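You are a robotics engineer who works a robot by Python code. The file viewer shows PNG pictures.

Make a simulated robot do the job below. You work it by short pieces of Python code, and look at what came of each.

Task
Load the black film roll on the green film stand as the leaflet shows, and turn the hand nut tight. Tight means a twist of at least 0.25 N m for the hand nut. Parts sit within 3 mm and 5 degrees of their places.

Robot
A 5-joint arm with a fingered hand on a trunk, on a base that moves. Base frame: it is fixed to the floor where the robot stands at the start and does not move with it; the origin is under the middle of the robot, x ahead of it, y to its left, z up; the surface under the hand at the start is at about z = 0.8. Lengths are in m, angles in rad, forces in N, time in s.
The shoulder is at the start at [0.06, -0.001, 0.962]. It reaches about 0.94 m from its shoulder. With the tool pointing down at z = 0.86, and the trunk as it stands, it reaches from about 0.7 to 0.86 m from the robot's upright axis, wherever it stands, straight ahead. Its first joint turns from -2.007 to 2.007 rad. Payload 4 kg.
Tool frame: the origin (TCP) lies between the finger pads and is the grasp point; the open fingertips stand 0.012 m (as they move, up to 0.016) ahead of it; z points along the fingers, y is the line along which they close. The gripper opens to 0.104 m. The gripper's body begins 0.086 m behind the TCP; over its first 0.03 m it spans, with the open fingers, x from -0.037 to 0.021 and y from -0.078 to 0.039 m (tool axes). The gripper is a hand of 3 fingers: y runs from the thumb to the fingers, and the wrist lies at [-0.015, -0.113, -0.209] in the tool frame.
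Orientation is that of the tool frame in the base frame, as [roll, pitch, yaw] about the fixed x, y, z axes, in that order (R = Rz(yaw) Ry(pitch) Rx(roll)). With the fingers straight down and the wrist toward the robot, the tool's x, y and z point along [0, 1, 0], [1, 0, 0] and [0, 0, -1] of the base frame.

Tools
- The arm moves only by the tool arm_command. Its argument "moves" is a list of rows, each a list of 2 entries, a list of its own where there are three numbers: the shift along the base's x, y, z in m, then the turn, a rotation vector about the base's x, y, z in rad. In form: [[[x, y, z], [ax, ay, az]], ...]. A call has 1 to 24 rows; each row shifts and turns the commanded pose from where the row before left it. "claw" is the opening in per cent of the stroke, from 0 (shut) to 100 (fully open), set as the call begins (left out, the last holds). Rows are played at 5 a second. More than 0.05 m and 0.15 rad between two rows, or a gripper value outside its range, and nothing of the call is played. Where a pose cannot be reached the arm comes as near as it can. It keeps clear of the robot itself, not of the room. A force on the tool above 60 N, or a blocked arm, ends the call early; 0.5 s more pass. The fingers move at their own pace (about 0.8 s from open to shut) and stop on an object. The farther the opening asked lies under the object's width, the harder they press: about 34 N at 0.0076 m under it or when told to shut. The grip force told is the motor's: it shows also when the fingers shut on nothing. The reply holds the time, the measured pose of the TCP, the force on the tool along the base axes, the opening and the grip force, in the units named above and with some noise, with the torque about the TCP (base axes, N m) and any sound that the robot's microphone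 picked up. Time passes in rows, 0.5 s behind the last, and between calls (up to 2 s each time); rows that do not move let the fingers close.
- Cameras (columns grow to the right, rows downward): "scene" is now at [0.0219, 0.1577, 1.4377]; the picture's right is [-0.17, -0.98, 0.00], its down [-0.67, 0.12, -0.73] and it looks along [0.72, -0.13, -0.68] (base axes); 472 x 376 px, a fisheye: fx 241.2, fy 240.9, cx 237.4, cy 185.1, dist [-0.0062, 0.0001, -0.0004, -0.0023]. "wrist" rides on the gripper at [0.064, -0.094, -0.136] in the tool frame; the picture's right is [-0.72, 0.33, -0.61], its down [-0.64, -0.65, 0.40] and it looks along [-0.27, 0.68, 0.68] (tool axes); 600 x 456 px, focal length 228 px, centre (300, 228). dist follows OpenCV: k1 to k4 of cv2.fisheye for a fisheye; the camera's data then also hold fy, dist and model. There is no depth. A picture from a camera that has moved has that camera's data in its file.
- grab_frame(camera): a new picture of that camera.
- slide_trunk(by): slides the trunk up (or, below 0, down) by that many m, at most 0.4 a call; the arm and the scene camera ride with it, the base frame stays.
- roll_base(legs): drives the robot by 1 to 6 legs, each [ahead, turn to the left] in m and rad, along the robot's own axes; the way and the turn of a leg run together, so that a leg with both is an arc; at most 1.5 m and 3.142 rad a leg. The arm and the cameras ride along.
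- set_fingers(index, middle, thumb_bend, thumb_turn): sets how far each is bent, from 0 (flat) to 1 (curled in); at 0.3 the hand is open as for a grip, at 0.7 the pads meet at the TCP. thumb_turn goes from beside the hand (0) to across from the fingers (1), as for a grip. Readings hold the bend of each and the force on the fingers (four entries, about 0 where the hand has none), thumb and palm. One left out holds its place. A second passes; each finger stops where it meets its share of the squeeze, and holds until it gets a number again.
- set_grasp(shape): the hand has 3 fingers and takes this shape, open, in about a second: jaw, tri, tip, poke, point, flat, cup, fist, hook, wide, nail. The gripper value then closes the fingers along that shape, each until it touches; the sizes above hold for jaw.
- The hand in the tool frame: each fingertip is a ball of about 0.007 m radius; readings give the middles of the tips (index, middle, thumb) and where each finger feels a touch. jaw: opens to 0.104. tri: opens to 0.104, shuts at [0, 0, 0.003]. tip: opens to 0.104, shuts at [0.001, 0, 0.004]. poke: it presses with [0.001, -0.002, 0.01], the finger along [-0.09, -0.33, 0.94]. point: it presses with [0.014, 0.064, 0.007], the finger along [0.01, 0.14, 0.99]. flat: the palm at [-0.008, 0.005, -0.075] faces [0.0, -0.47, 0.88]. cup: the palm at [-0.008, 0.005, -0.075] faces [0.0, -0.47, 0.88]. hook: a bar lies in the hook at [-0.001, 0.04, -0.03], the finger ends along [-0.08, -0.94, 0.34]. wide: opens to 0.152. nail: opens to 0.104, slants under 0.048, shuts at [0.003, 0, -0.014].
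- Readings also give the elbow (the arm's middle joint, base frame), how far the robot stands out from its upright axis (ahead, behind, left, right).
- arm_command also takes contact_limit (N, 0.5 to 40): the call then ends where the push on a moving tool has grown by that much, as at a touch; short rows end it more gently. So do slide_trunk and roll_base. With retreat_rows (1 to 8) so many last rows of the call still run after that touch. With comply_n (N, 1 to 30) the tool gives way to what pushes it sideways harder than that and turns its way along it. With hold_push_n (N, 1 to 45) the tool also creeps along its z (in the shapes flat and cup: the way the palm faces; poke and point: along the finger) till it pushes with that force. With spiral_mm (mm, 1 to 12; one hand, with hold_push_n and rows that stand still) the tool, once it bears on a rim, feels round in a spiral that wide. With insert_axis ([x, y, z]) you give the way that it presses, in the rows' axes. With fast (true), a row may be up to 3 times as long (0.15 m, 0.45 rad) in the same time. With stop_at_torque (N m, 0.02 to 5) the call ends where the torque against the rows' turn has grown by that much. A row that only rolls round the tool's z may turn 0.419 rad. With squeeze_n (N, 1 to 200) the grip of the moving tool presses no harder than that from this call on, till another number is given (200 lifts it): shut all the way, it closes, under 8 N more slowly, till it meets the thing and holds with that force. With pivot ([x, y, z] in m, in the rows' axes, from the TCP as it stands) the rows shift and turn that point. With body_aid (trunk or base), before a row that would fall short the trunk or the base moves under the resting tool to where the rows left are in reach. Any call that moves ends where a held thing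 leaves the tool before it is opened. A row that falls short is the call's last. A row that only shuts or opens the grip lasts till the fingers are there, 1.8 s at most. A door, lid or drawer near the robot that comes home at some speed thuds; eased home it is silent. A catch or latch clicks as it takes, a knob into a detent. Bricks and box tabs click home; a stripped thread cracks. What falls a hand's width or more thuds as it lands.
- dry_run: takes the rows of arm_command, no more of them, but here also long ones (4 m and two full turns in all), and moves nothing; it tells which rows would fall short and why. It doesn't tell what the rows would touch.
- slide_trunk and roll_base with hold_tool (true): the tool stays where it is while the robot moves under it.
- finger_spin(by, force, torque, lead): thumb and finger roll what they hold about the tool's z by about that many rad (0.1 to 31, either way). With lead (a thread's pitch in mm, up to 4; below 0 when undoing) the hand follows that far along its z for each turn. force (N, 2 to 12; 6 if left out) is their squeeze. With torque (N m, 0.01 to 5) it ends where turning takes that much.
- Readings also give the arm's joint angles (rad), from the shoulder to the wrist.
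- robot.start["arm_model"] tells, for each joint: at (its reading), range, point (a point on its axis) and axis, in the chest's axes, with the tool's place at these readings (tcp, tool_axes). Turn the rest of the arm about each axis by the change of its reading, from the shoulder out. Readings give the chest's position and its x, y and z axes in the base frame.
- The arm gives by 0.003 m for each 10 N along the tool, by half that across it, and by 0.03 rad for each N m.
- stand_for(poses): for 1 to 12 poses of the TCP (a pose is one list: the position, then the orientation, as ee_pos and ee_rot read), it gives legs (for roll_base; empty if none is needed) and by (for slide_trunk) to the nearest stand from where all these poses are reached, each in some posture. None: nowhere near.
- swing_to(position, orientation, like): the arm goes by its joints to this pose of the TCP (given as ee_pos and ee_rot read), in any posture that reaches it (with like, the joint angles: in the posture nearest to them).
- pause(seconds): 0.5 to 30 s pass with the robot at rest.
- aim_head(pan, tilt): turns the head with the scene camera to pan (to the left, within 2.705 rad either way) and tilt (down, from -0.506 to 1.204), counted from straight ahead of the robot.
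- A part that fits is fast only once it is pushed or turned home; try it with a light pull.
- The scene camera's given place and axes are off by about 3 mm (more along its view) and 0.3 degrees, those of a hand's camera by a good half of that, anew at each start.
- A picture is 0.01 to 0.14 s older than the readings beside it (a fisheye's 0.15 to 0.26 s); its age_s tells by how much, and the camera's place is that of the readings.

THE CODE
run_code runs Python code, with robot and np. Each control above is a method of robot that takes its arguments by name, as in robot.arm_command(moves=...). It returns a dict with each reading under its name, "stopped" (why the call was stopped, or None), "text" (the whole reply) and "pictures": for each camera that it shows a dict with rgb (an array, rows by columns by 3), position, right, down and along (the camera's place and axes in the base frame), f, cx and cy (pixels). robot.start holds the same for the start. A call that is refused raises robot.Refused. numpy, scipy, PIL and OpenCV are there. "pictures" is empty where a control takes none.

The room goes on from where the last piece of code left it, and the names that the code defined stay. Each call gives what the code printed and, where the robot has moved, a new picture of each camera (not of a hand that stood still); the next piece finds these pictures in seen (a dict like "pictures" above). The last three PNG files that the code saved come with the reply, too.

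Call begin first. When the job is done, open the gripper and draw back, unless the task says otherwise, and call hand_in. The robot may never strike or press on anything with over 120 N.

Request:
begin()

```text
The code runs in /workdir/runs/start0.
clock: 0.0
ee_pos: [0.683, 0.0122, 1.0194]
ee_rot: [3.141, 0.003, 1.571]
force: [-0.4, -0.1, -0.2]
torque: [0.04, -0.01, 0.01]
grip_width: 0.1034
gripper_force: 0.1
shape: jaw
bend: [0.3, 0.3, 0.3, 0.97]
finger forces: [0.1, 0.1, 0.0, 0.1, 0.1, 0.0]
fingertips: [[0.0059, 0.0582, 0.004], [-0.0109, 0.0589, 0.0036], [-0.0001, -0.0595, 0.0017]]
joint angles: [0.002, 0.363, 0.0, 1.419, 0.0, 0.716, -0.002]
elbow: [0.2144, 0.0009, 1.2654]
trunk travel left (down, up): [-0.475, 0.515]
robot x, y, heading: [-0.0006, -0.0031, -0.003]
stands out: [0.76, 0.286, 0.326, 0.326]
chest position: [0.0007, -0.001, 0.9629]
chest axes: [[1.0, 0.0, 0.0], [0.0, 1.0, -0.0001], [0.0, 0.0001, 1.0]]
head pan, tilt: [-0.173, 0.745]
at 0 s; pictures: scene, wrist
```

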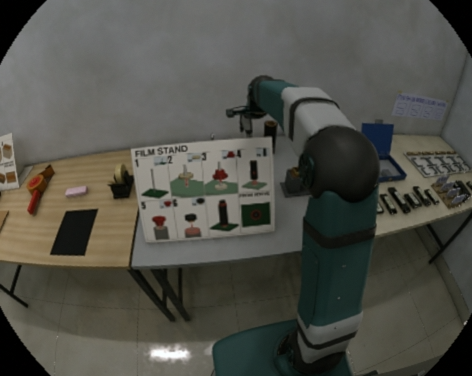

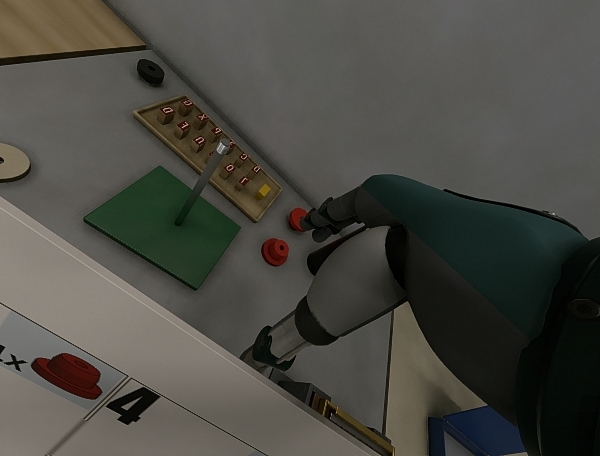

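```python
from PIL import Image
import cv2
print(robot.start.keys())
print(robot.start['arm_model'])
for k,v in robot.start['pictures'].items():
    print(k,{a:b for a,b in v.items() if a!='rgb'})
im=robot.start['pictures']['scene']['rgb']
Image.fromarray(im[130:255,120:290]).resize((1360,1000),Image.LANCZOS).save('a.png')
im=robot.start['pictures']['wrist']['rgb']
Image.fromarray(im).resize((1200,912),Image.LANCZOS).save('b.png')
print([m for m in dir(robot) if not m.startswith('_')])
```

```text
dict_keys(['stopped', 'text', 'clock', 'ee_pos', 'ee_rot', 'force', 'torque', 'grip_width', 'gripper_force', 'shape', 'bend', 'finger forces', 'fingertips', 'joint angles', 'elbow', 'trunk travel left (down, up)', 'robot x, y, heading', 'stands out', 'chest position', 'chest axes', 'head pan, tilt', 'pictures', 'arm_model'])
{'at': [0.00227, 0.36268, 0.0, 1.41808, 0.0, 0.71489, -0.00175], 'range': [[-1.95477, 1.95477], [-0.31416, 2.70526], [0.0, 0.0], [0.03491, 2.56563], [0.0, 0.0], [-2.00713, 2.00713], [-3.00197, 3.00197]], 'point': [[0.06, -0.0001, -0.0999], [0.06, -0.0001, 0.0001], [0.0961, -0.0002, 0.0953], [0.2153, -0.0005, 0.3041], [0.334, -0.0007, 0.317], [0.5699, -0.0012, 0.2668], [0.612, -0.0013, 0.2109]], 'axis': [[0.0, 0.0001, -1.0], [0.0023, 1.0, 0.0001], [0.0, 0.0, 0.0], [0.0023, 1.0, 0.0001], [0.0, 0.0, 0.0], [0.0023, 1.0, 0.0001], [0.602, -0.0013, -0.7985]], 'slides': [False, False, False, False, False, False, False], 'tcp': [0.6834, 0.0135, 0.0576], 'tool_axes': [[0.0008, 1.0, -0.001], [1.0, -0.0008, 0.0002], [0.0002, -0.001, -1.0]]}
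scene {'position': array([0.0219, 0.1577, 1.4377]), 'right': array([-1.727e-01, -9.850e-01,  1.000e-04]), 'down': array([-0.6679,  0.1171, -0.735 ]), 'along': array([ 0.7239, -0.127 , -0.6781]), 'f': 241.2, 'cx': 237.4, 'cy': 185.1, 'fy': 240.9, 'dist': array([-0.0062,  0.0001, -0.0004, -0.0023]), 'model': 'fisheye', 'age_s': 0.209}
wrist {'position': array([0.589 , 0.0771, 1.1564]), 'right': array([ 0.3242, -0.7197,  0.614 ]), 'down': array([-0.6537, -0.6396, -0.4044]), 'along': array([ 0.6837, -0.2702, -0.6779]), 'f': 227.8, 'cx': 300.0, 'cy': 228.0, 'age_s': 0.022}
['Refused', 'start']
at 0 s; pictures: a.png, b.png
```

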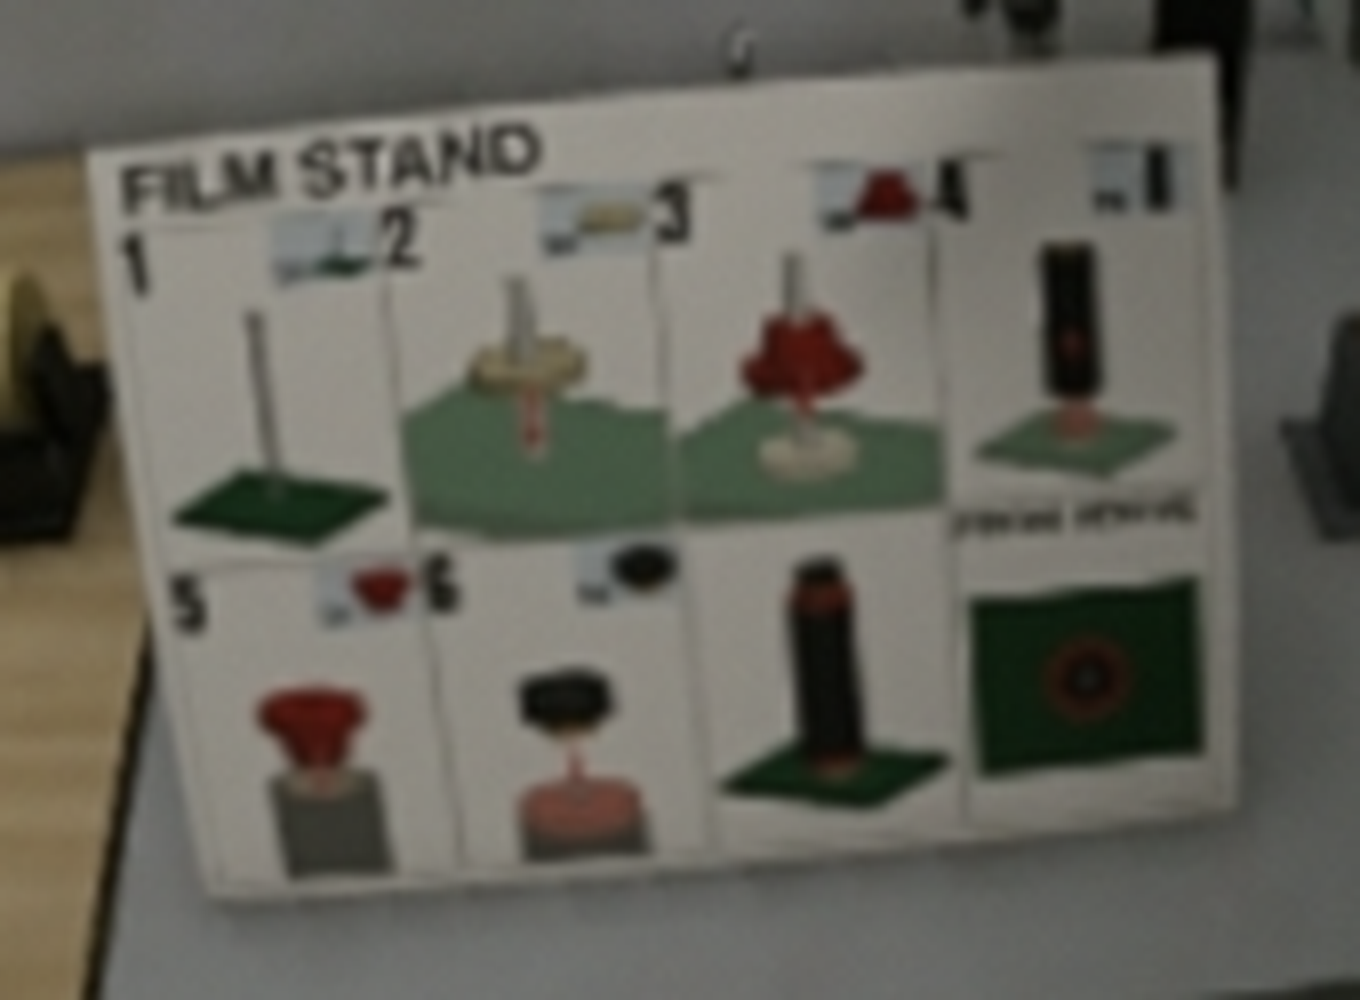

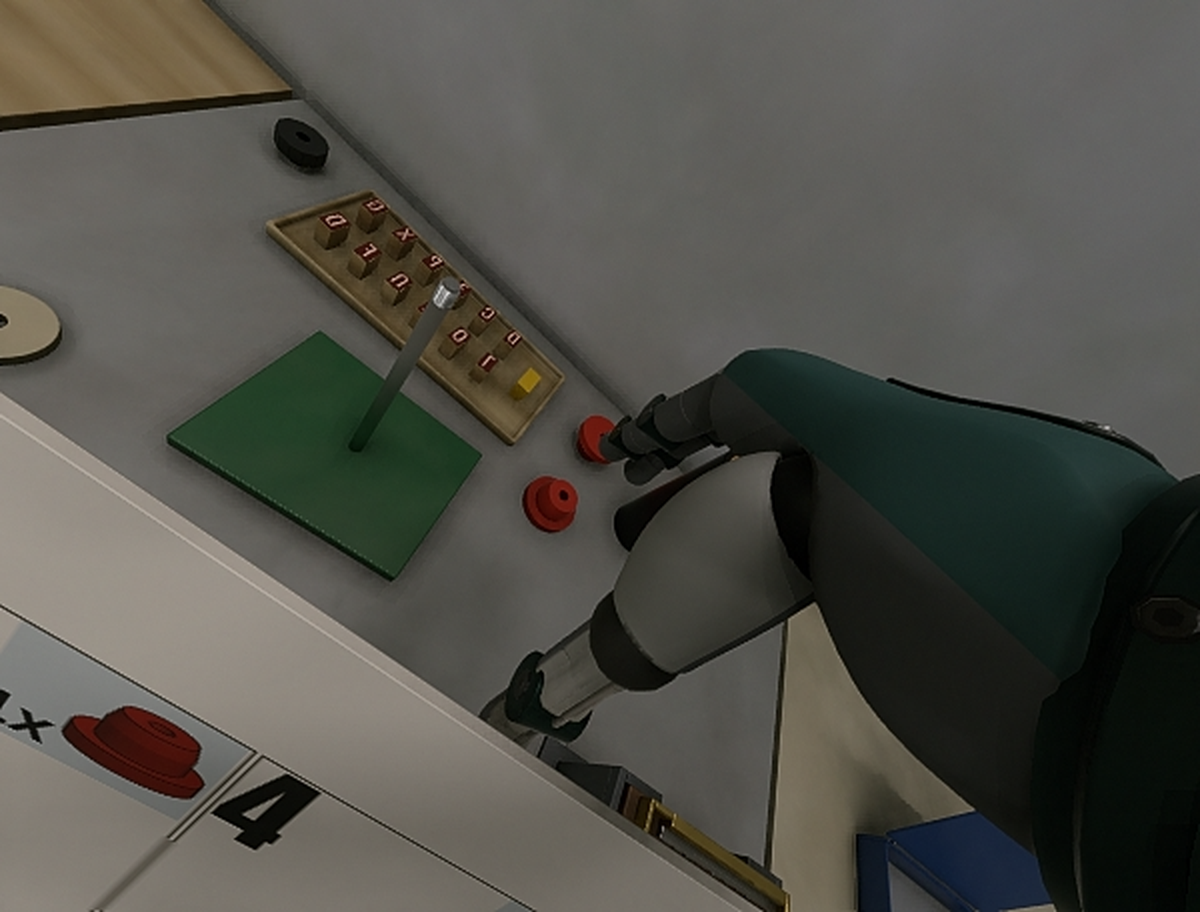

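```python
import time
from scipy.spatial.transform import Rotation as Rot
from scipy.optimize import least_squares
def ray(p,u,v):
    if p.get('model')=='fisheye':
        K=np.array([[p['f'],0,p['cx']],[0,p['fy'],p['cy']],[0,0,1.]])
        x,y=cv2.fisheye.undistortPoints(np.array([[[u,v]]],float),K,np.array(p['dist'],float))[0,0]
    else:
        x=(u-p['cx'])/p['f'];y=(v-p['cy'])/p['f']
    d=x*np.array(p['right'])+y*np.array(p['down'])+np.array(p['along'])
    return np.array(p['position']),d/np.linalg.norm(d)
def onz(p,u,v,z):
    o,d=ray(p,u,v);return o+d*(z-o[2])/d[2]
def proj(p,X):
    X=np.atleast_2d(X)-np.array(p['position'])
    c=np.stack([X@p['right'],X@p['down'],X@p['along']],1)
    if p.get('model')=='fisheye':
        r=np.hypot(c[:,0],c[:,1]);th=np.arctan2(r,c[:,2]);k=p['dist']
        td=th*(1+k[0]*th**2+k[1]*th**4+k[2]*th**6+k[3]*th**8)
        return np.stack([p['cx']+p['f']*td*c[:,0]/r,p['cy']+p['fy']*td*c[:,1]/r],1)
    return np.stack([p['cx']+p['f']*c[:,0]/c[:,2],p['cy']+p['f']*c[:,1]/c[:,2]],1)
def tri(obs):
    A=np.zeros((3,3));b=np.zeros(3)
    for p,u,v in obs:
        o,d=ray(p,u,v);M=np.eye(3)-np.outer(d,d);A+=M;b+=M@o
    X=np.linalg.solve(A,b)
    return X,[np.round(proj(p,X)[0]-[u,v],1) for p,u,v in obs]
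def crop(p,box,s,name,gain=1.0,grid=0):
    im=p['rgb'] if isinstance(p,dict) else p
    x0,y0,x1,y1=box
    c=np.clip(im[y0:y1,x0:x1].astype(float)*gain,0,255).astype(np.uint8)
    c=cv2.resize(c,None,fx=s,fy=s,interpolation=cv2.INTER_CUBIC)
    if grid:
        for x in range((x0+grid-1)//grid*grid,x1,grid):
            X=int((x-x0+.5)*s);cv2.line(c,(X,0),(X,8),(255,255,0),1);cv2.putText(c,str(x),(X-10,20),0,.4,(255,255,0),1)
        for y in range((y0+grid-1)//grid*grid,y1,grid):
            Y=int((y-y0+.5)*s);cv2.line(c,(0,Y),(8,Y),(255,255,0),1);cv2.putText(c,str(y),(10,Y+4),0,.4,(255,255,0),1)
    if name: Image.fromarray(c).save(name)
    return c
def show(r):
    for k in ['stopped','clock','ee_pos','ee_rot','force','torque','grip_width','gripper_force','finger forces','joint angles','robot x, y, heading','chest position']:
        print(k,r.get(k),end=' | ')
    print()
S0=robot.start['pictures']['scene'];W0=robot.start['pictures']['wrist']
for uv in [(146,242),(274,231),(131,267),(300,252)]:
    print(uv,onz(S0,*uv,0.8))
for uv in [(178,224),(84,220),(160,166),(241,228),(196,289),(275,252),(150,74),(0,161),(298,220),(316,265)]:
    print(uv,onz(W0,*uv,0.8))
r=robot.slide_trunk(by=0.3);print(r['text'])
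```

```text
(146, 242) [0.48274148 0.38155187 0.8       ]
(274, 231) [ 0.46250585 -0.04174457  0.8       ]
(131, 267) [0.3911177  0.42697296 0.8       ]
(300, 252) [ 0.36586772 -0.1006846   0.8       ]
(178, 224) [0.77494924 0.12219112 0.8       ]
(84, 220) [0.70320955 0.20144493 0.8       ]
(160, 166) [0.83876021 0.20763699 0.8       ]
(241, 228) [0.84439271 0.04141495 0.8       ]
(196, 289) [0.70951785 0.03937198 0.8       ]
(275, 252) [ 0.85102224 -0.03987787  0.8       ]
(150, 74) [0.99093195 0.35739075 0.8       ]
(0, 161) [0.70601664 0.30271565 0.8       ]
(298, 220) [ 0.96389511 -0.05149565  0.8       ]
(316, 265) [ 0.89443581 -0.13895863  0.8       ]
clock: 4.1
ee_pos: [0.6838, 0.0121, 1.3177]
ee_rot: [3.141, 0.003, 1.571]
force: [0.6, -0.3, -0.9]
torque: [0.02, 0.0, -0.02]
grip_width: 0.1034
gripper_force: 0.0
shape: jaw
bend: [0.3, 0.3, 0.3, 0.97]
finger forces: [0.1, 0.0, 0.1, 0.0, 0.0, 0.0]
fingertips: [[0.0059, 0.0582, 0.004], [-0.0109, 0.0589, 0.0036], [-0.0001, -0.0595, 0.0017]]
joint angles: [0.002, 0.363, 0.0, 1.414, 0.0, 0.719, -0.002]
elbow: [0.2113, -0.0002, 1.5647]
trunk travel left (down, up): [-0.775, 0.215]
robot x, y, heading: [-0.0006, -0.0031, -0.003]
stands out: [0.76, 0.286, 0.326, 0.326]
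chest position: [-0.0004, -0.001, 1.2608]
chest axes: [[1.0, 0.0, -0.0001], [0.0, 1.0, -0.0001], [0.0001, 0.0001, 1.0]]
head pan, tilt: [-0.173, 0.745]
at 4 s; pictures: scene, wrist
```

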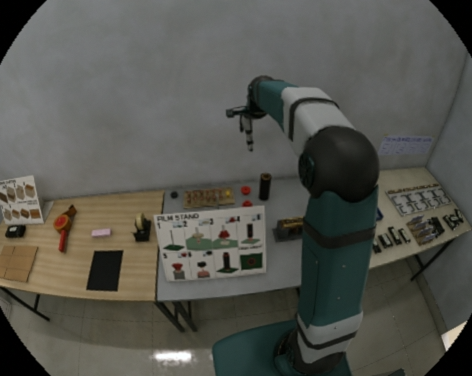

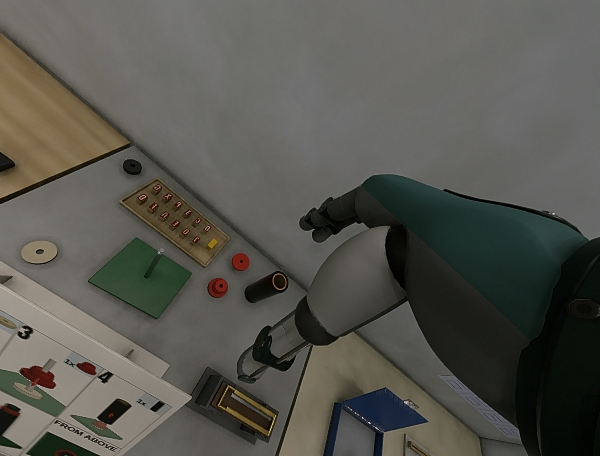

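```python
S1=seen['scene'];W1=seen['wrist']
crop(W1,(0,130,320,456),4,'a.png',1.4,20)
crop(S1,(140,160,320,310),7,'b.png',1.4,10)
crop(W0,(0,40,340,320),4,'c.png',1.4,20)
```

```text
at 4 s; pictures: a.png, b.png, c.png
```

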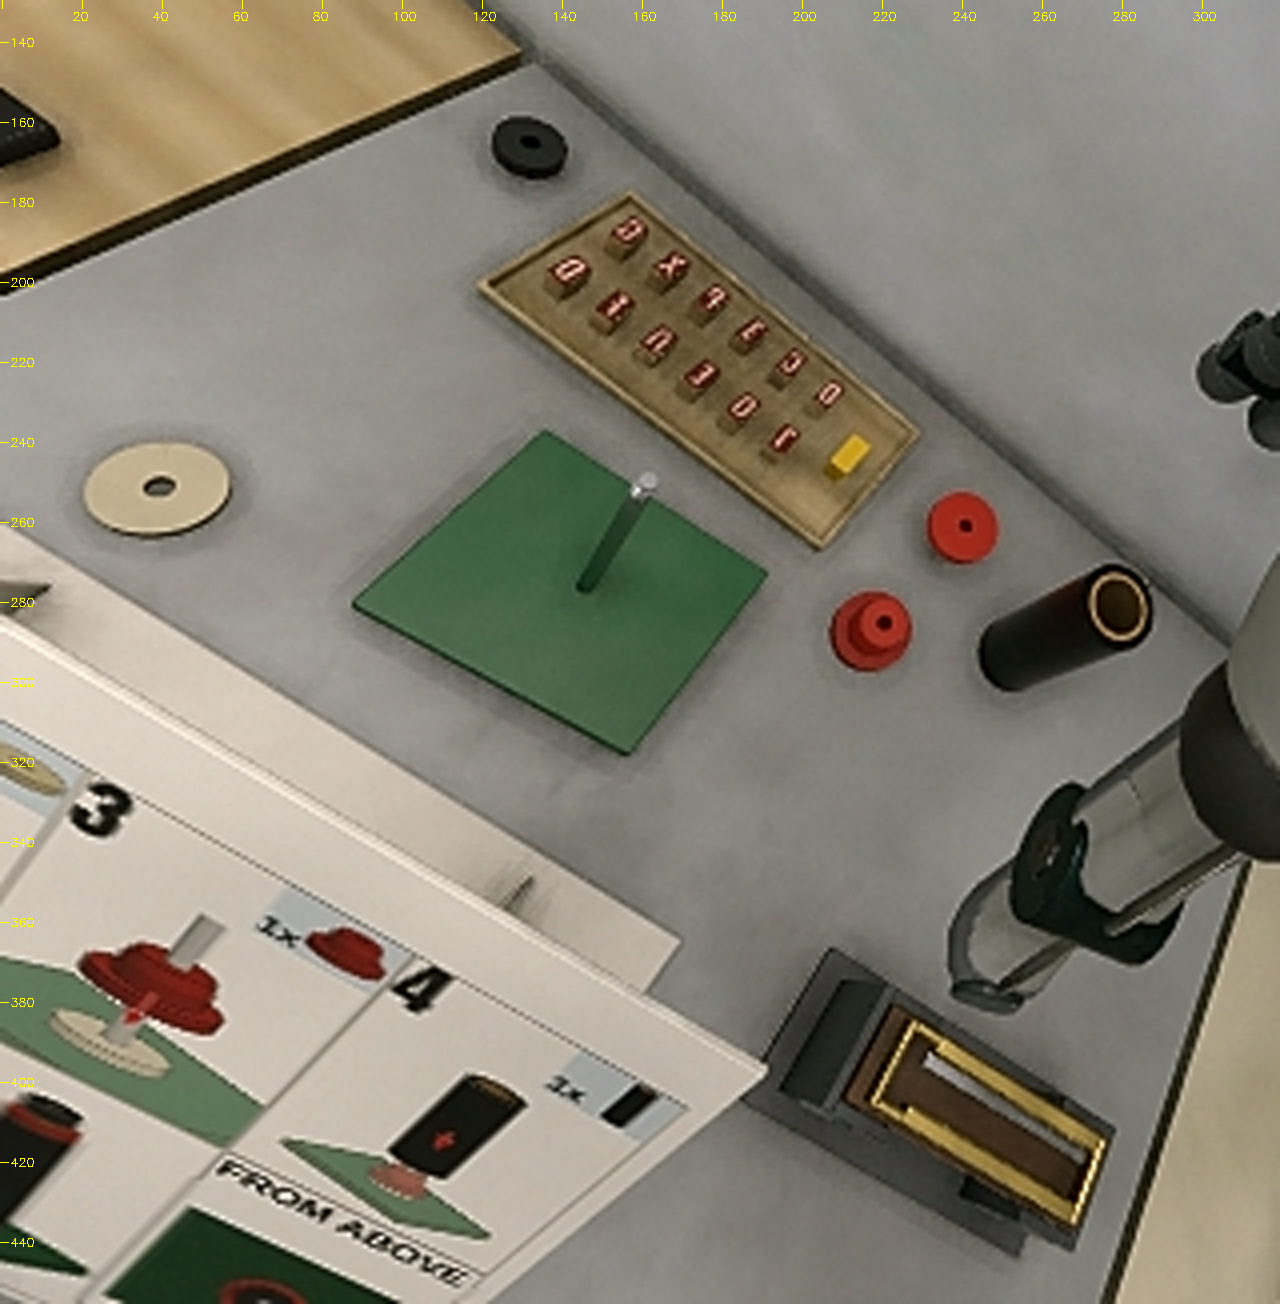

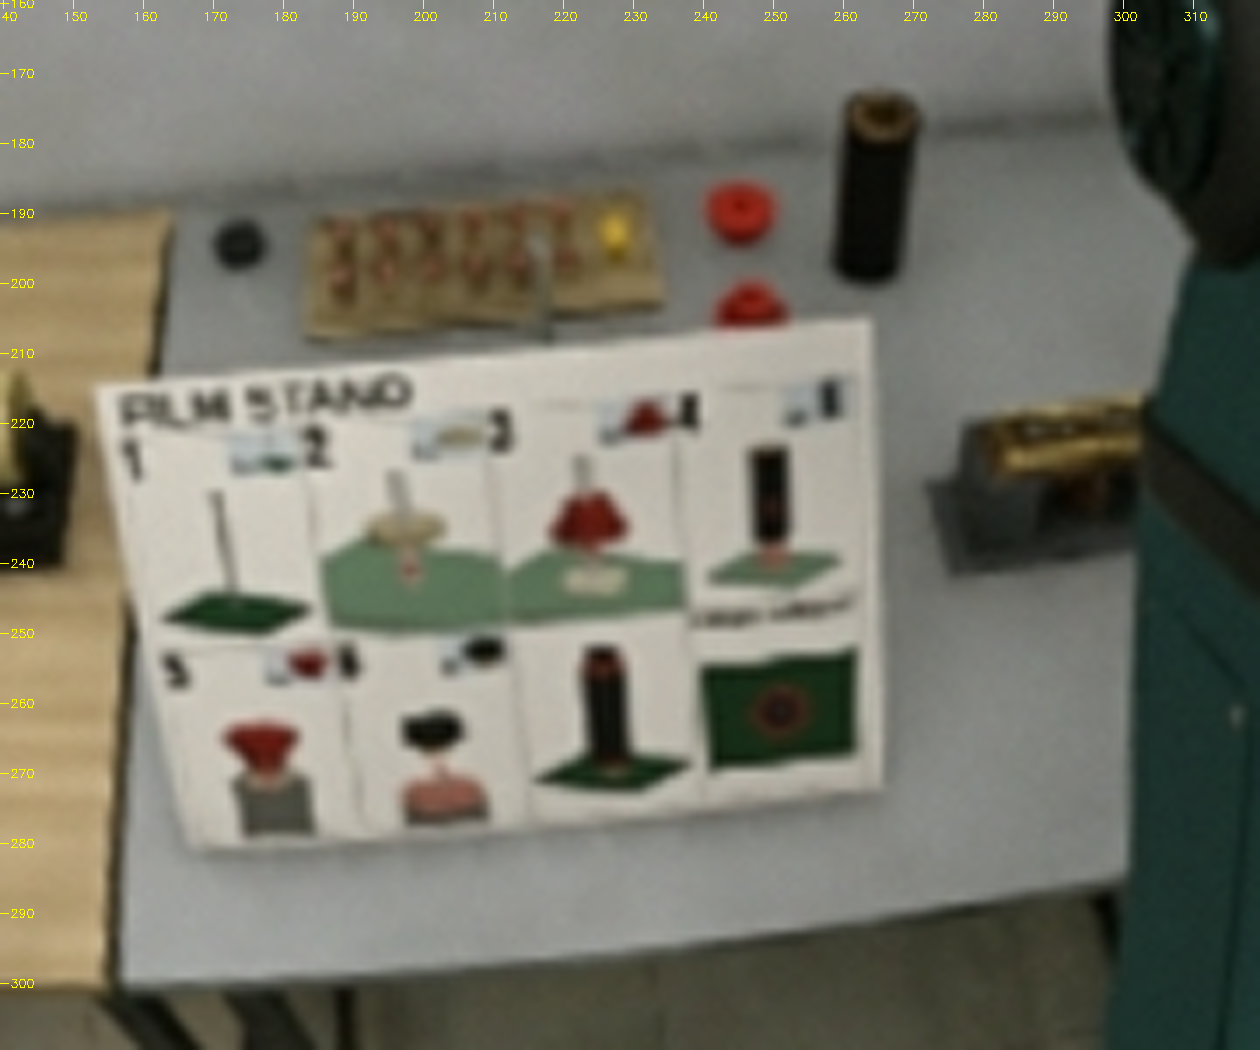

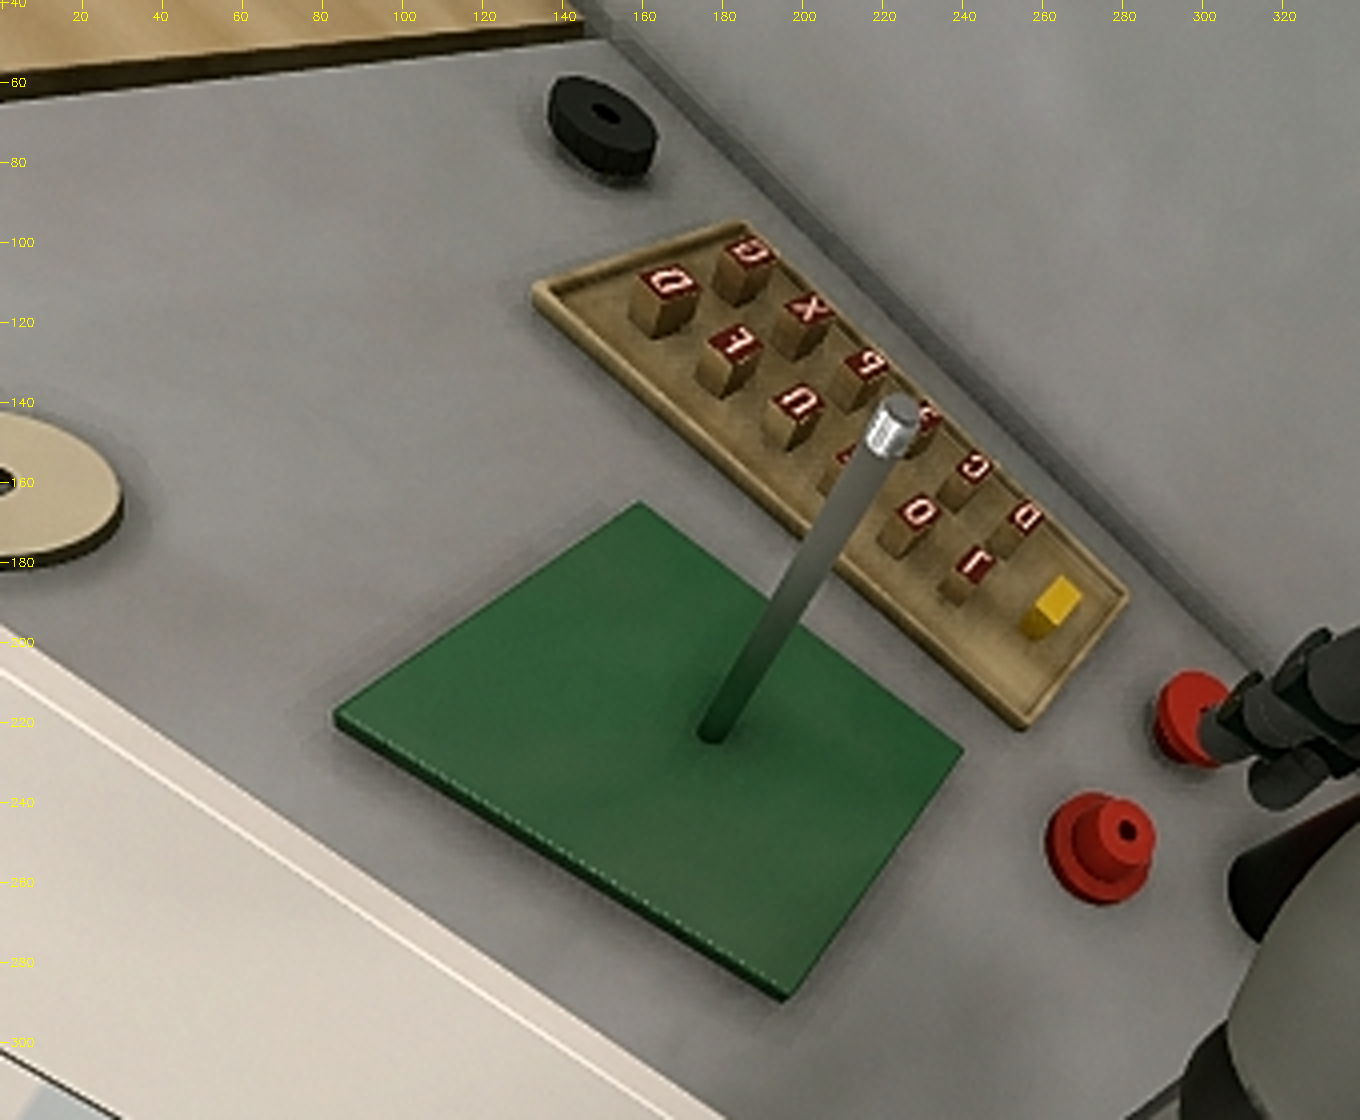

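```python
def c1(x,y): return (x/4-.5,130+y/4-.5)
def c0(x,y): return (x/4-.5,40+y/4-.5)
def cs1(x,y): return (140+x/7-.5,160+y/7-.5)
def cs0(x,y): return (120+x/8-.5,130+y/8-.5)
pts={'rodtop':((648,481),(898,410)),'rodbot':((584,587),(711,735)),'plateFL':((353,603),(334,712)),'plateBL':((544,431),(641,501)),'plateBR':((768,573),(964,749)),'plateFR':((628,753),(786,992)),
'nut':((531,142),(605,113)),'coneA':((884,623),(1127,830)),'washer':((160,486),(-3,481)),'trayFL':((478,286),(531,287)),'trayBR':((918,432),(1130,597))}
for k,(a,b) in pts.items():
    print(k,*tri([(W1,*c1(*a)),(W0,*c0(*b))]))
print('coneB',*tri([(W1,*c1(965,526)),(S1,*cs1(742,203))]))
print('roll',*tri([(W1,*c1(1118,604)),(S1,*cs1(882,117))]))
print('rollb',onz(W1,*c1(1012,655),.8))
print('leaf TR',*tri([(W1,*c1(768,1070)),(S1,*cs1(872,318)),(S0,*cs0(1215,50))]))
print('leaf TL',*tri([(S1,*cs1(95,384)),(S0,*cs0(86,152))]))
print('leaf BL',*tri([(S1,*cs1(188,850)),(S0,*cs0(212,900))]))
print('leaf BR',*tri([(S1,*cs1(882,790)),(S0,*cs0(1240,808))]))
print('foot',onz(W1,*c1(682,941),.805),onz(W1,*c1(0,520),.805))
print('wall',onz(W1,*c1(535,62),.8),onz(W1,*c1(1225,645),.8))
print('front',onz(S1,*cs1(120,985),.8),onz(S1,*cs1(1130,880),.8))
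print('press',onz(W1,*c1(832,947),.81),onz(W1,*c1(1115,1128),.81))
```

```text
rodtop [0.76501625 0.12105595 1.00041916] [array([-0.8, -0.3]), array([1.2, 0.8])]
rodbot [0.76129712 0.11961292 0.82692681] [array([-0.3, -0.1]), array([0.4, 0.2])]
plateFL [0.69568774 0.19345493 0.82993863] [array([-0.4,  0. ]), array([ 0.7, -0. ])]
plateBL [0.82111925 0.19875714 0.82765513] [array([-0.3, -0.1]), array([0.3, 0.1])]
plateBR [0.83051151 0.04434999 0.82113479] [array([-0.4, -0.3]), array([0.5, 0.5])]
plateFR [0.70401696 0.04104877 0.81983234] [array([-0.5, -0.6]), array([0.8, 0.9])]
nut [0.97089565 0.34326298 0.83044031] [array([-0.4, -0.1]), array([0.5, 0.3])]
coneA [ 0.8423958  -0.03558605  0.83516438] [array([-0.3, -0.4]), array([0.4, 0.6])]
washer [0.69953303 0.29310549 0.81846189] [array([ 0.6, -0.2]), array([-1.3,  0. ])]
trayFL [0.87261348 0.28953743 0.8215639 ] [array([-0.5, -0.1]), array([0.7, 0.3])]
trayBR [0.98906381 0.02325725 0.81546499] [array([-0.1, -0.1]), array([0.1, 0.1])]
coneB [ 0.92451279 -0.04279711  0.8582447 ] [array([0.3, 0.2]), array([-0.2,  0.1])]
roll [ 0.89067893 -0.13579512  0.95870081] [array([0.2, 0.1]), array([-0.1,  0.1])]
rollb [ 0.89332845 -0.14038002  0.8       ]
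leaf TR [ 0.60201647 -0.04487459  1.07509814] [array([0.1, 0.1]), array([-0.,  0.]), array([-0.1,  0. ])]
leaf TL [0.62695638 0.37315025 1.07001206] [array([-0.1,  0.1]), array([ 0.2, -0. ])]
leaf BL [0.47906953 0.38128889 0.80428614] [array([ 0.3, -0.1]), array([-0.4,  0.2])]
leaf BR [ 0.44825254 -0.03605857  0.82329348] [array([0.1, 0. ]), array([-0.2, -0. ])]
foot [ 0.64284239 -0.04949332  0.805     ] [0.65787601 0.32341803 0.805     ]
wall [1.0447283 0.4018415 0.8      ] [ 1.0221668 -0.3181583  0.8      ]
front [0.3932544  0.42759665 0.8       ] [ 0.365357   -0.17238036  0.8       ]
press [ 0.67402392 -0.1264062   0.81      ] [ 0.66542946 -0.36066016  0.81      ]
at 4 s; pictures: none, as the robot has not moved
```

```python
r=robot.aim_head(pan=0.0,tilt=1.2);show(r)
p=robot.grab_frame(camera='scene');print(p.keys())
S2=p['pictures']['scene']
crop(S2,(0,0,472,376),3,'a.png',1.5,20)
print({a:b for a,b in S2.items() if a!='rgb'})
```

```text
stopped None | clock 5.4 | ee_pos [0.6824, 0.0133, 1.319] | ee_rot [3.141, 0.003, 1.571] | force [-0.5, 0.7, -0.5] | torque [-0.01, 0.01, 0.02] | grip_width 0.1034 | gripper_force 0.0 | finger forces [0.1, 0.0, 0.0, 0.0, 0.1, 0.0] | joint angles [0.002, 0.363, 0.0, 1.412, 0.0, 0.721, -0.002] | robot x, y, heading [-0.0006, -0.0031, -0.003] | chest position [-0.0005, -0.0011, 1.2609] | 
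dict_keys(['stopped', 'text', 'taken', 'pictures'])
{'position': array([-0.0038,  0.172 ,  1.7032]), 'right': array([-1.1e-03, -1.0e+00,  1.0e-04]), 'down': array([-0.9313,  0.001 , -0.3643]), 'along': array([ 3.643e-01, -5.000e-04, -9.313e-01]), 'f': 241.2, 'cx': 237.4, 'cy': 185.1, 'fy': 240.9, 'dist': array([-0.0062,  0.0001, -0.0004, -0.0023]), 'model': 'fisheye', 'age_s': 0.228}
at 5 s; pictures: scene, wrist, a.png
```

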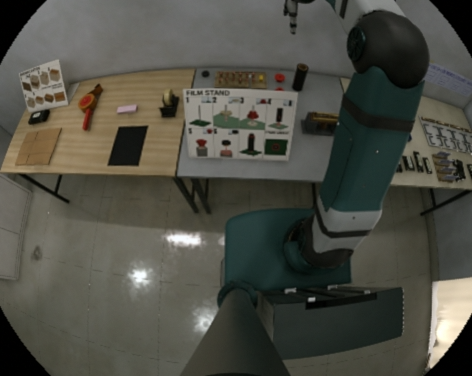

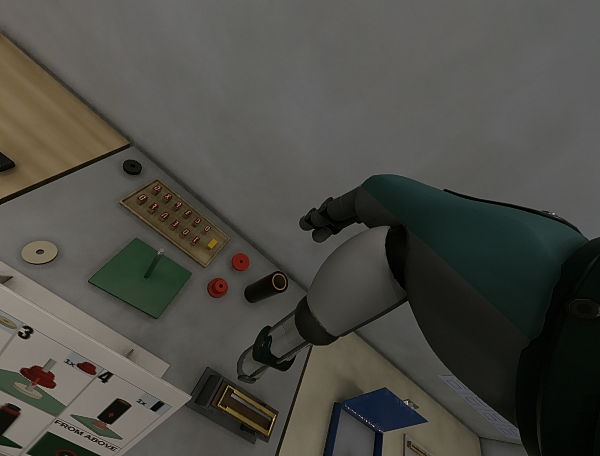

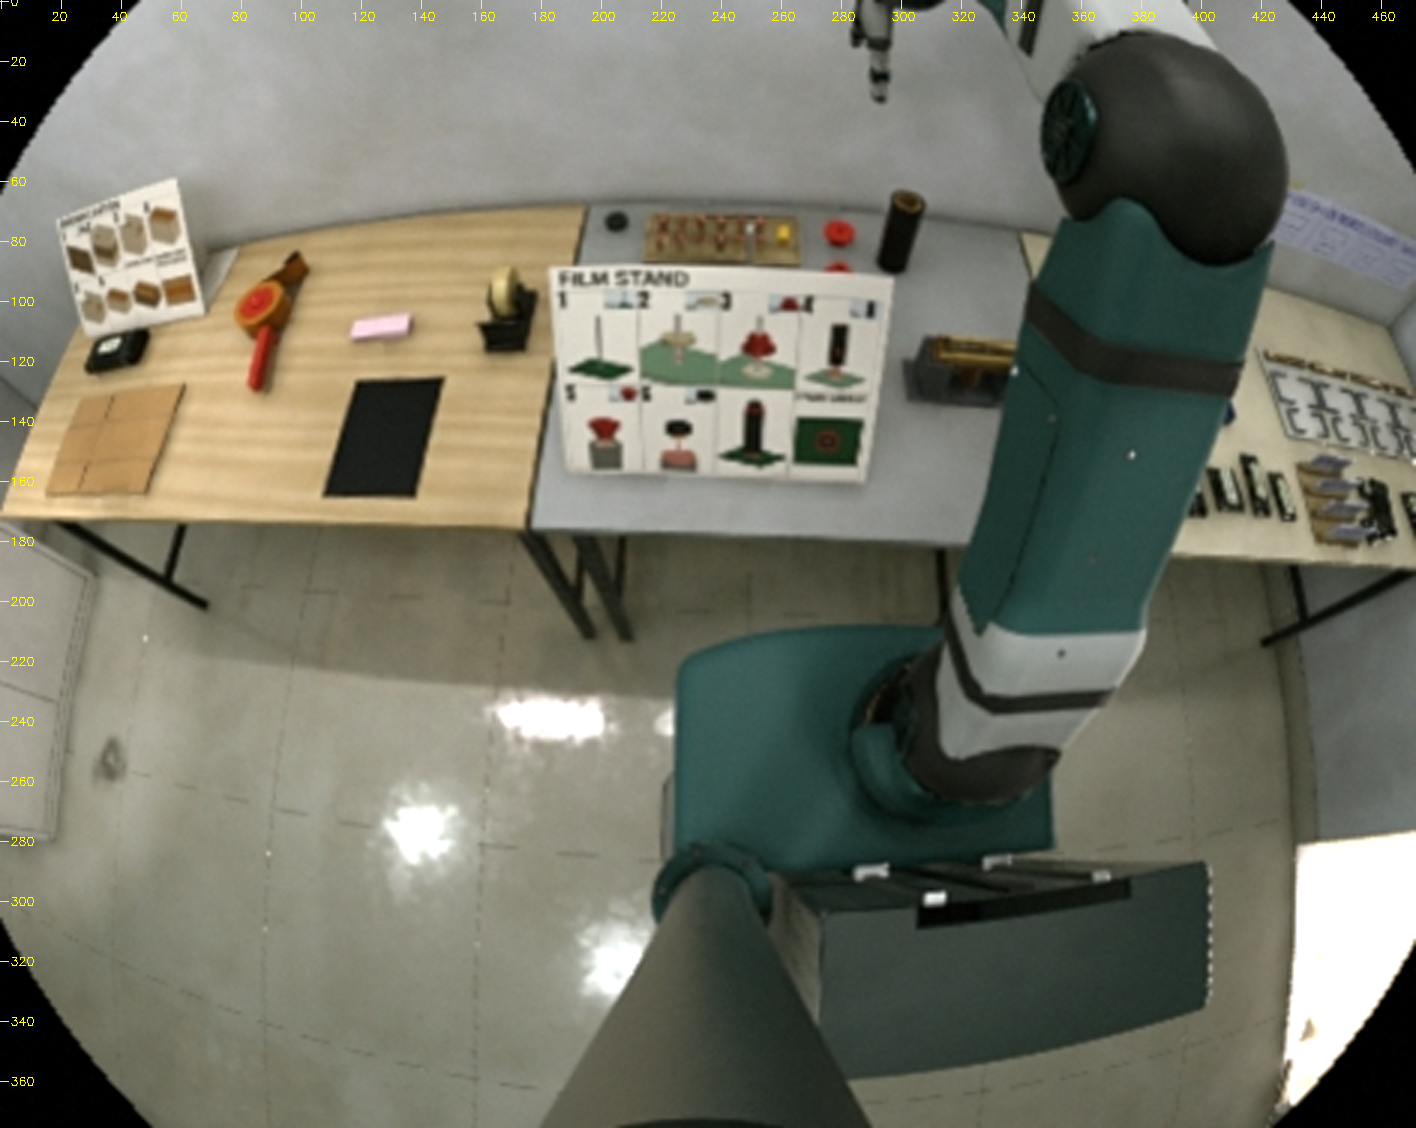

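```python
AM=robot.start['arm_model']
J=[0,1,3,5,6]
q_at=np.array(AM['at'])[J];qr=np.array(AM['range'])[J];Pp=np.array(AM['point'])[J];Ax=np.array(AM['axis'])[J]
Ax=Ax/np.linalg.norm(Ax,axis=1)[:,None]
R_at=np.array(AM['tool_axes']).T;T_at=np.array(AM['tcp'])
U,_,Vt=np.linalg.svd(R_at);R_at=U@Vt
def fk(q):
    R=np.eye(3);t=np.zeros(3);pts=[]
    for i in range(5):
        pts.append(R@Pp[i]+t)
        Ri=Rot.from_rotvec(Ax[i]*(q[i]-q_at[i])).as_matrix()
        t=R@(Pp[i]-Ri@Pp[i])+t;R=R@Ri
    return R@T_at+t,R@R_at,np.array(pts)
def eul(R): return Rot.from_matrix(R).as_euler('xyz')
def mat(e): return Rot.from_euler('xyz',e).as_matrix()
print(R_at.T@Ax[4],R_at.T@(Pp[3]-T_at),R_at.T@(Pp[4]-T_at))
q=np.array(r['joint angles'])[J];print(fk(q)[0]+r['chest position'],eul(fk(q)[1]))
for uv in [(590,637),(628,640),(620,598),(580,600),(205,606)]:
    print(uv,onz(S2,uv[0]/3,uv[1]/3,0))
for z in [1.05,1.1,1.15]:
    print(z,onz(S2,850/3,625/3,z),onz(S2,678/3,700/3,z),onz(S2,1052/3,845/3,z))
print(onz(S2,532/3,530/3,.8),onz(S2,960/3,545/3,.8))
for P in [(0.97,0.343,0.82),(0.70,0.293,0.81),(0.765,0.12,1.0),(0.94,-0.04,0.83)]:
    yaw=np.arctan2(P[1],P[0]-.06)
    print(P,robot.stand_for(poses=[[*P,np.pi,0,np.pi/2+yaw]]))
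```

```text
[-1.99036103e-05  6.01838427e-01  7.98617873e-01] [-0.01499998 -0.11344628 -0.20920784] [-0.0150104  -0.07135742 -0.15329937]
[0.68312631 0.01255883 1.32045146] [-3.14144286e+00  1.14982400e-03  1.57046629e+00]
(590, 637) [0.44726159 0.47112959 0.        ]
(628, 640) [0.44062821 0.37663205 0.        ]
(620, 598) [0.5485342  0.40047667 0.        ]
(580, 600) [0.54271918 0.50152968 0.        ]
(205, 606) [0.50243551 1.67497818 0.        ]
1.05 [0.18051558 0.04105767 1.05      ] [0.11000969 0.20296573 1.05      ] [-0.04358199 -0.14980689  1.05      ]
1.1 [0.16640692 0.05108081 1.1       ] [0.10129798 0.20059542 1.1       ] [-0.04053683 -0.12517378  1.1       ]
1.15 [0.15229825 0.06110396 1.15      ] [0.09258628 0.19822511 1.15      ] [-0.03749167 -0.10054068  1.15      ]
[0.3875623  0.42181314 0.8       ] [ 0.36469402 -0.17657959  0.8       ]
(0.97, 0.343, 0.82) {'stopped': None, 'text': 'legs: [[0.0, 0.244], [0.3092, 0.0], [0.0, 0.017]]\nby: -0.1', 'legs': [[0.0, 0.244], [0.3092, 0.0], [0.0, 0.017]], 'by': -0.1, 'pictures': {}}
(0.7, 0.293, 0.81) {'stopped': None, 'text': 'legs: [[0.075, 0.0], [0.0, 0.262]]\nby: -0.1', 'legs': [[0.075, 0.0], [0.0, 0.262]], 'by': -0.1, 'pictures': {}}
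(0.765, 0.12, 1.0) {'stopped': None, 'text': 'legs: [[0.075, 0.0]]\nby: 0.0', 'legs': [[0.075, 0.0]], 'by': 0.0, 'pictures': {}}
(0.94, -0.04, 0.83) {'stopped': None, 'text': 'legs: [[0.225, 0.0], [0.0, -0.262]]\nby: -0.1', 'legs': [[0.225, 0.0], [0.0, -0.262]], 'by': -0.1, 'pictures': {}}
at 5 s; pictures: scene, wrist
```

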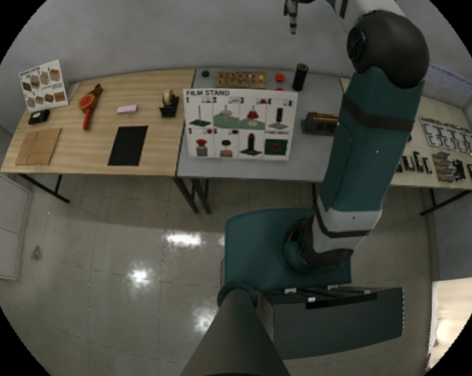

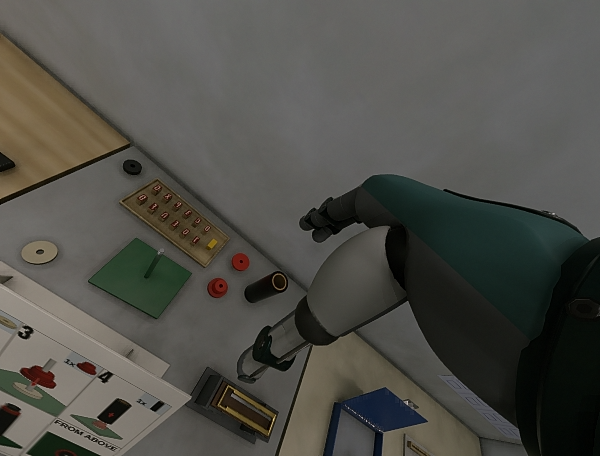

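```python
robot.aim_head(pan=2.6,tilt=0.8);a=robot.grab_frame(camera='scene')['pictures']['scene']
robot.aim_head(pan=-1.5,tilt=0.6);b=robot.grab_frame(camera='scene')['pictures']['scene']
r=robot.aim_head(pan=-0.5,tilt=1.2)
Image.fromarray(np.hstack([a['rgb'],b['rgb']])).resize((1416,564)).save('a.png')
```

```text
at 14 s; pictures: scene, wrist, a.png
```

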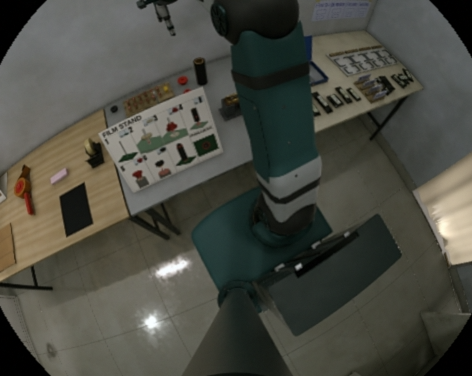

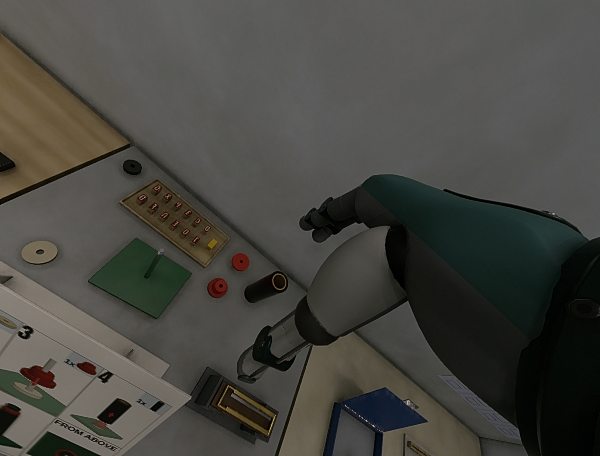

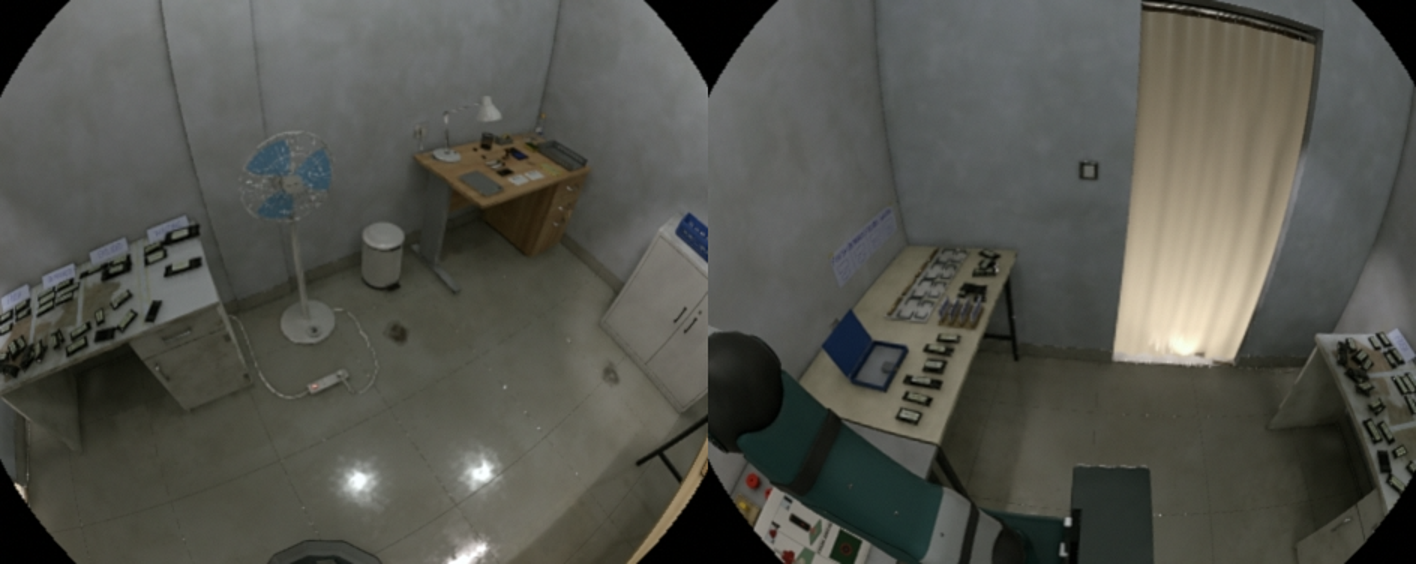

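```python
class St: pass
st=St();st.r=r
def upd(r):
    if 'ee_pos' in r: st.r=r
    return r
def rd(t=0.5): return upd(robot.pause(seconds=t))
def qnow(): return np.array(st.r['joint angles'])[J]
def chest():
    return np.array(st.r['chest position']),np.array(st.r['chest axes']).T
def fkw(q,ch=None):
    c,Rc=ch or chest();p,R,pts=fk(q);return Rc@p+c,Rc@R,pts@Rc.T+c
def rows_from(poses):
    rows=[]
    for (p0,R0),(p1,R1) in zip(poses[:-1],poses[1:]):
        rows.append([[float(x) for x in p1-p0],[float(x) for x in Rot.from_matrix(R1@R0.T).as_rotvec()]])
    return rows
def play(rows,**kw):
    for i in range(0,len(rows),24):
        r=upd(robot.arm_command(moves=rows[i:i+24],**kw))
        if r['stopped']: print('STOPPED',r['stopped']);break
    return r
def move_q(q1,step=0.035,astep=0.11,**kw):
    q0=qnow();q1=np.array(q1,float)
    n=1
    while True:
        poses=[fkw(q0+(q1-q0)*s)[:2] for s in np.linspace(0,1,n+1)]
        rows=rows_from(poses)
        if max(np.linalg.norm(a) for a,b in rows)<step and max(np.linalg.norm(b) for a,b in rows)<astep: break
        n+=1
    return play(rows,**kw)
r=move_q([1.5,0.5,1.3,1.9,0.0]);print(r['text'])
```

```text
clock: 20.2
ee_pos: [0.1016, -0.3916, 1.3154]
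ee_rot: [-1.936, -0.003, 0.072]
force: [0.2, -0.1, 0.2]
torque: [0.01, 0.01, 0.02]
grip_width: 0.1034
gripper_force: 0.1
shape: jaw
bend: [0.3, 0.3, 0.3, 0.97]
finger forces: [0.1, 0.0, 0.0, 0.0, 0.1, 0.0]
fingertips: [[0.0059, 0.0582, 0.004], [-0.0109, 0.0589, 0.0036], [-0.0001, -0.0595, 0.0017]]
joint angles: [1.503, 0.492, 0.0, 1.307, 0.0, 1.899, -0.005]
elbow: [0.0722, -0.1942, 1.5406]
joints allow a turn about the tool's z of: [0.0, 0.0]
trunk travel left (down, up): [-0.775, 0.215]
robot x, y, heading: [-0.0006, -0.0031, -0.003]
stands out: [0.286, 0.286, 0.326, 0.602]
chest position: [-0.0002, -0.0014, 1.2609]
chest axes: [[1.0, 0.0, -0.0003], [0.0, 1.0, 0.0002], [0.0003, -0.0002, 1.0]]
head pan, tilt: [-0.501, 1.199]
at 20 s; pictures: scene, wrist
```

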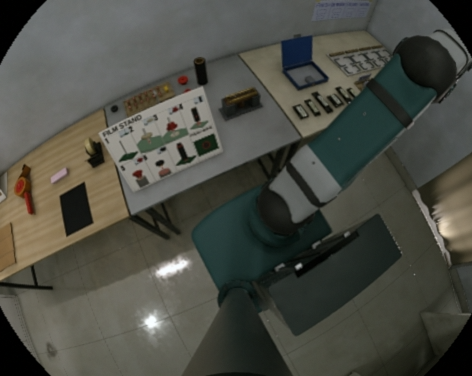

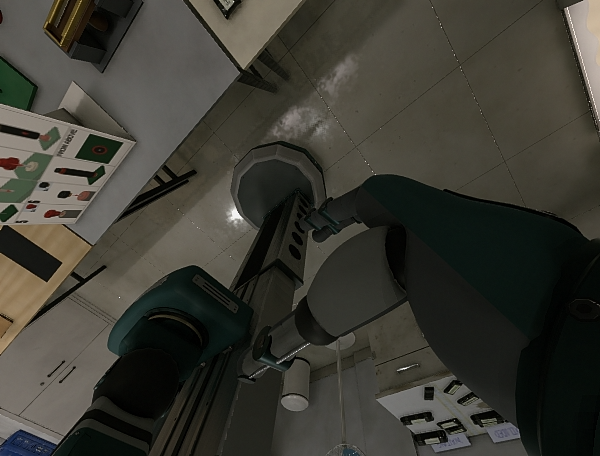

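```python
S3=seen['scene'];W3=seen['wrist']
crop(W3,(0,0,360,400),3,'a.png',2.2,20)
crop(S3,(100,40,360,280),5,'b.png',1.8,20)
```

```text
at 20 s; pictures: a.png, b.png
```

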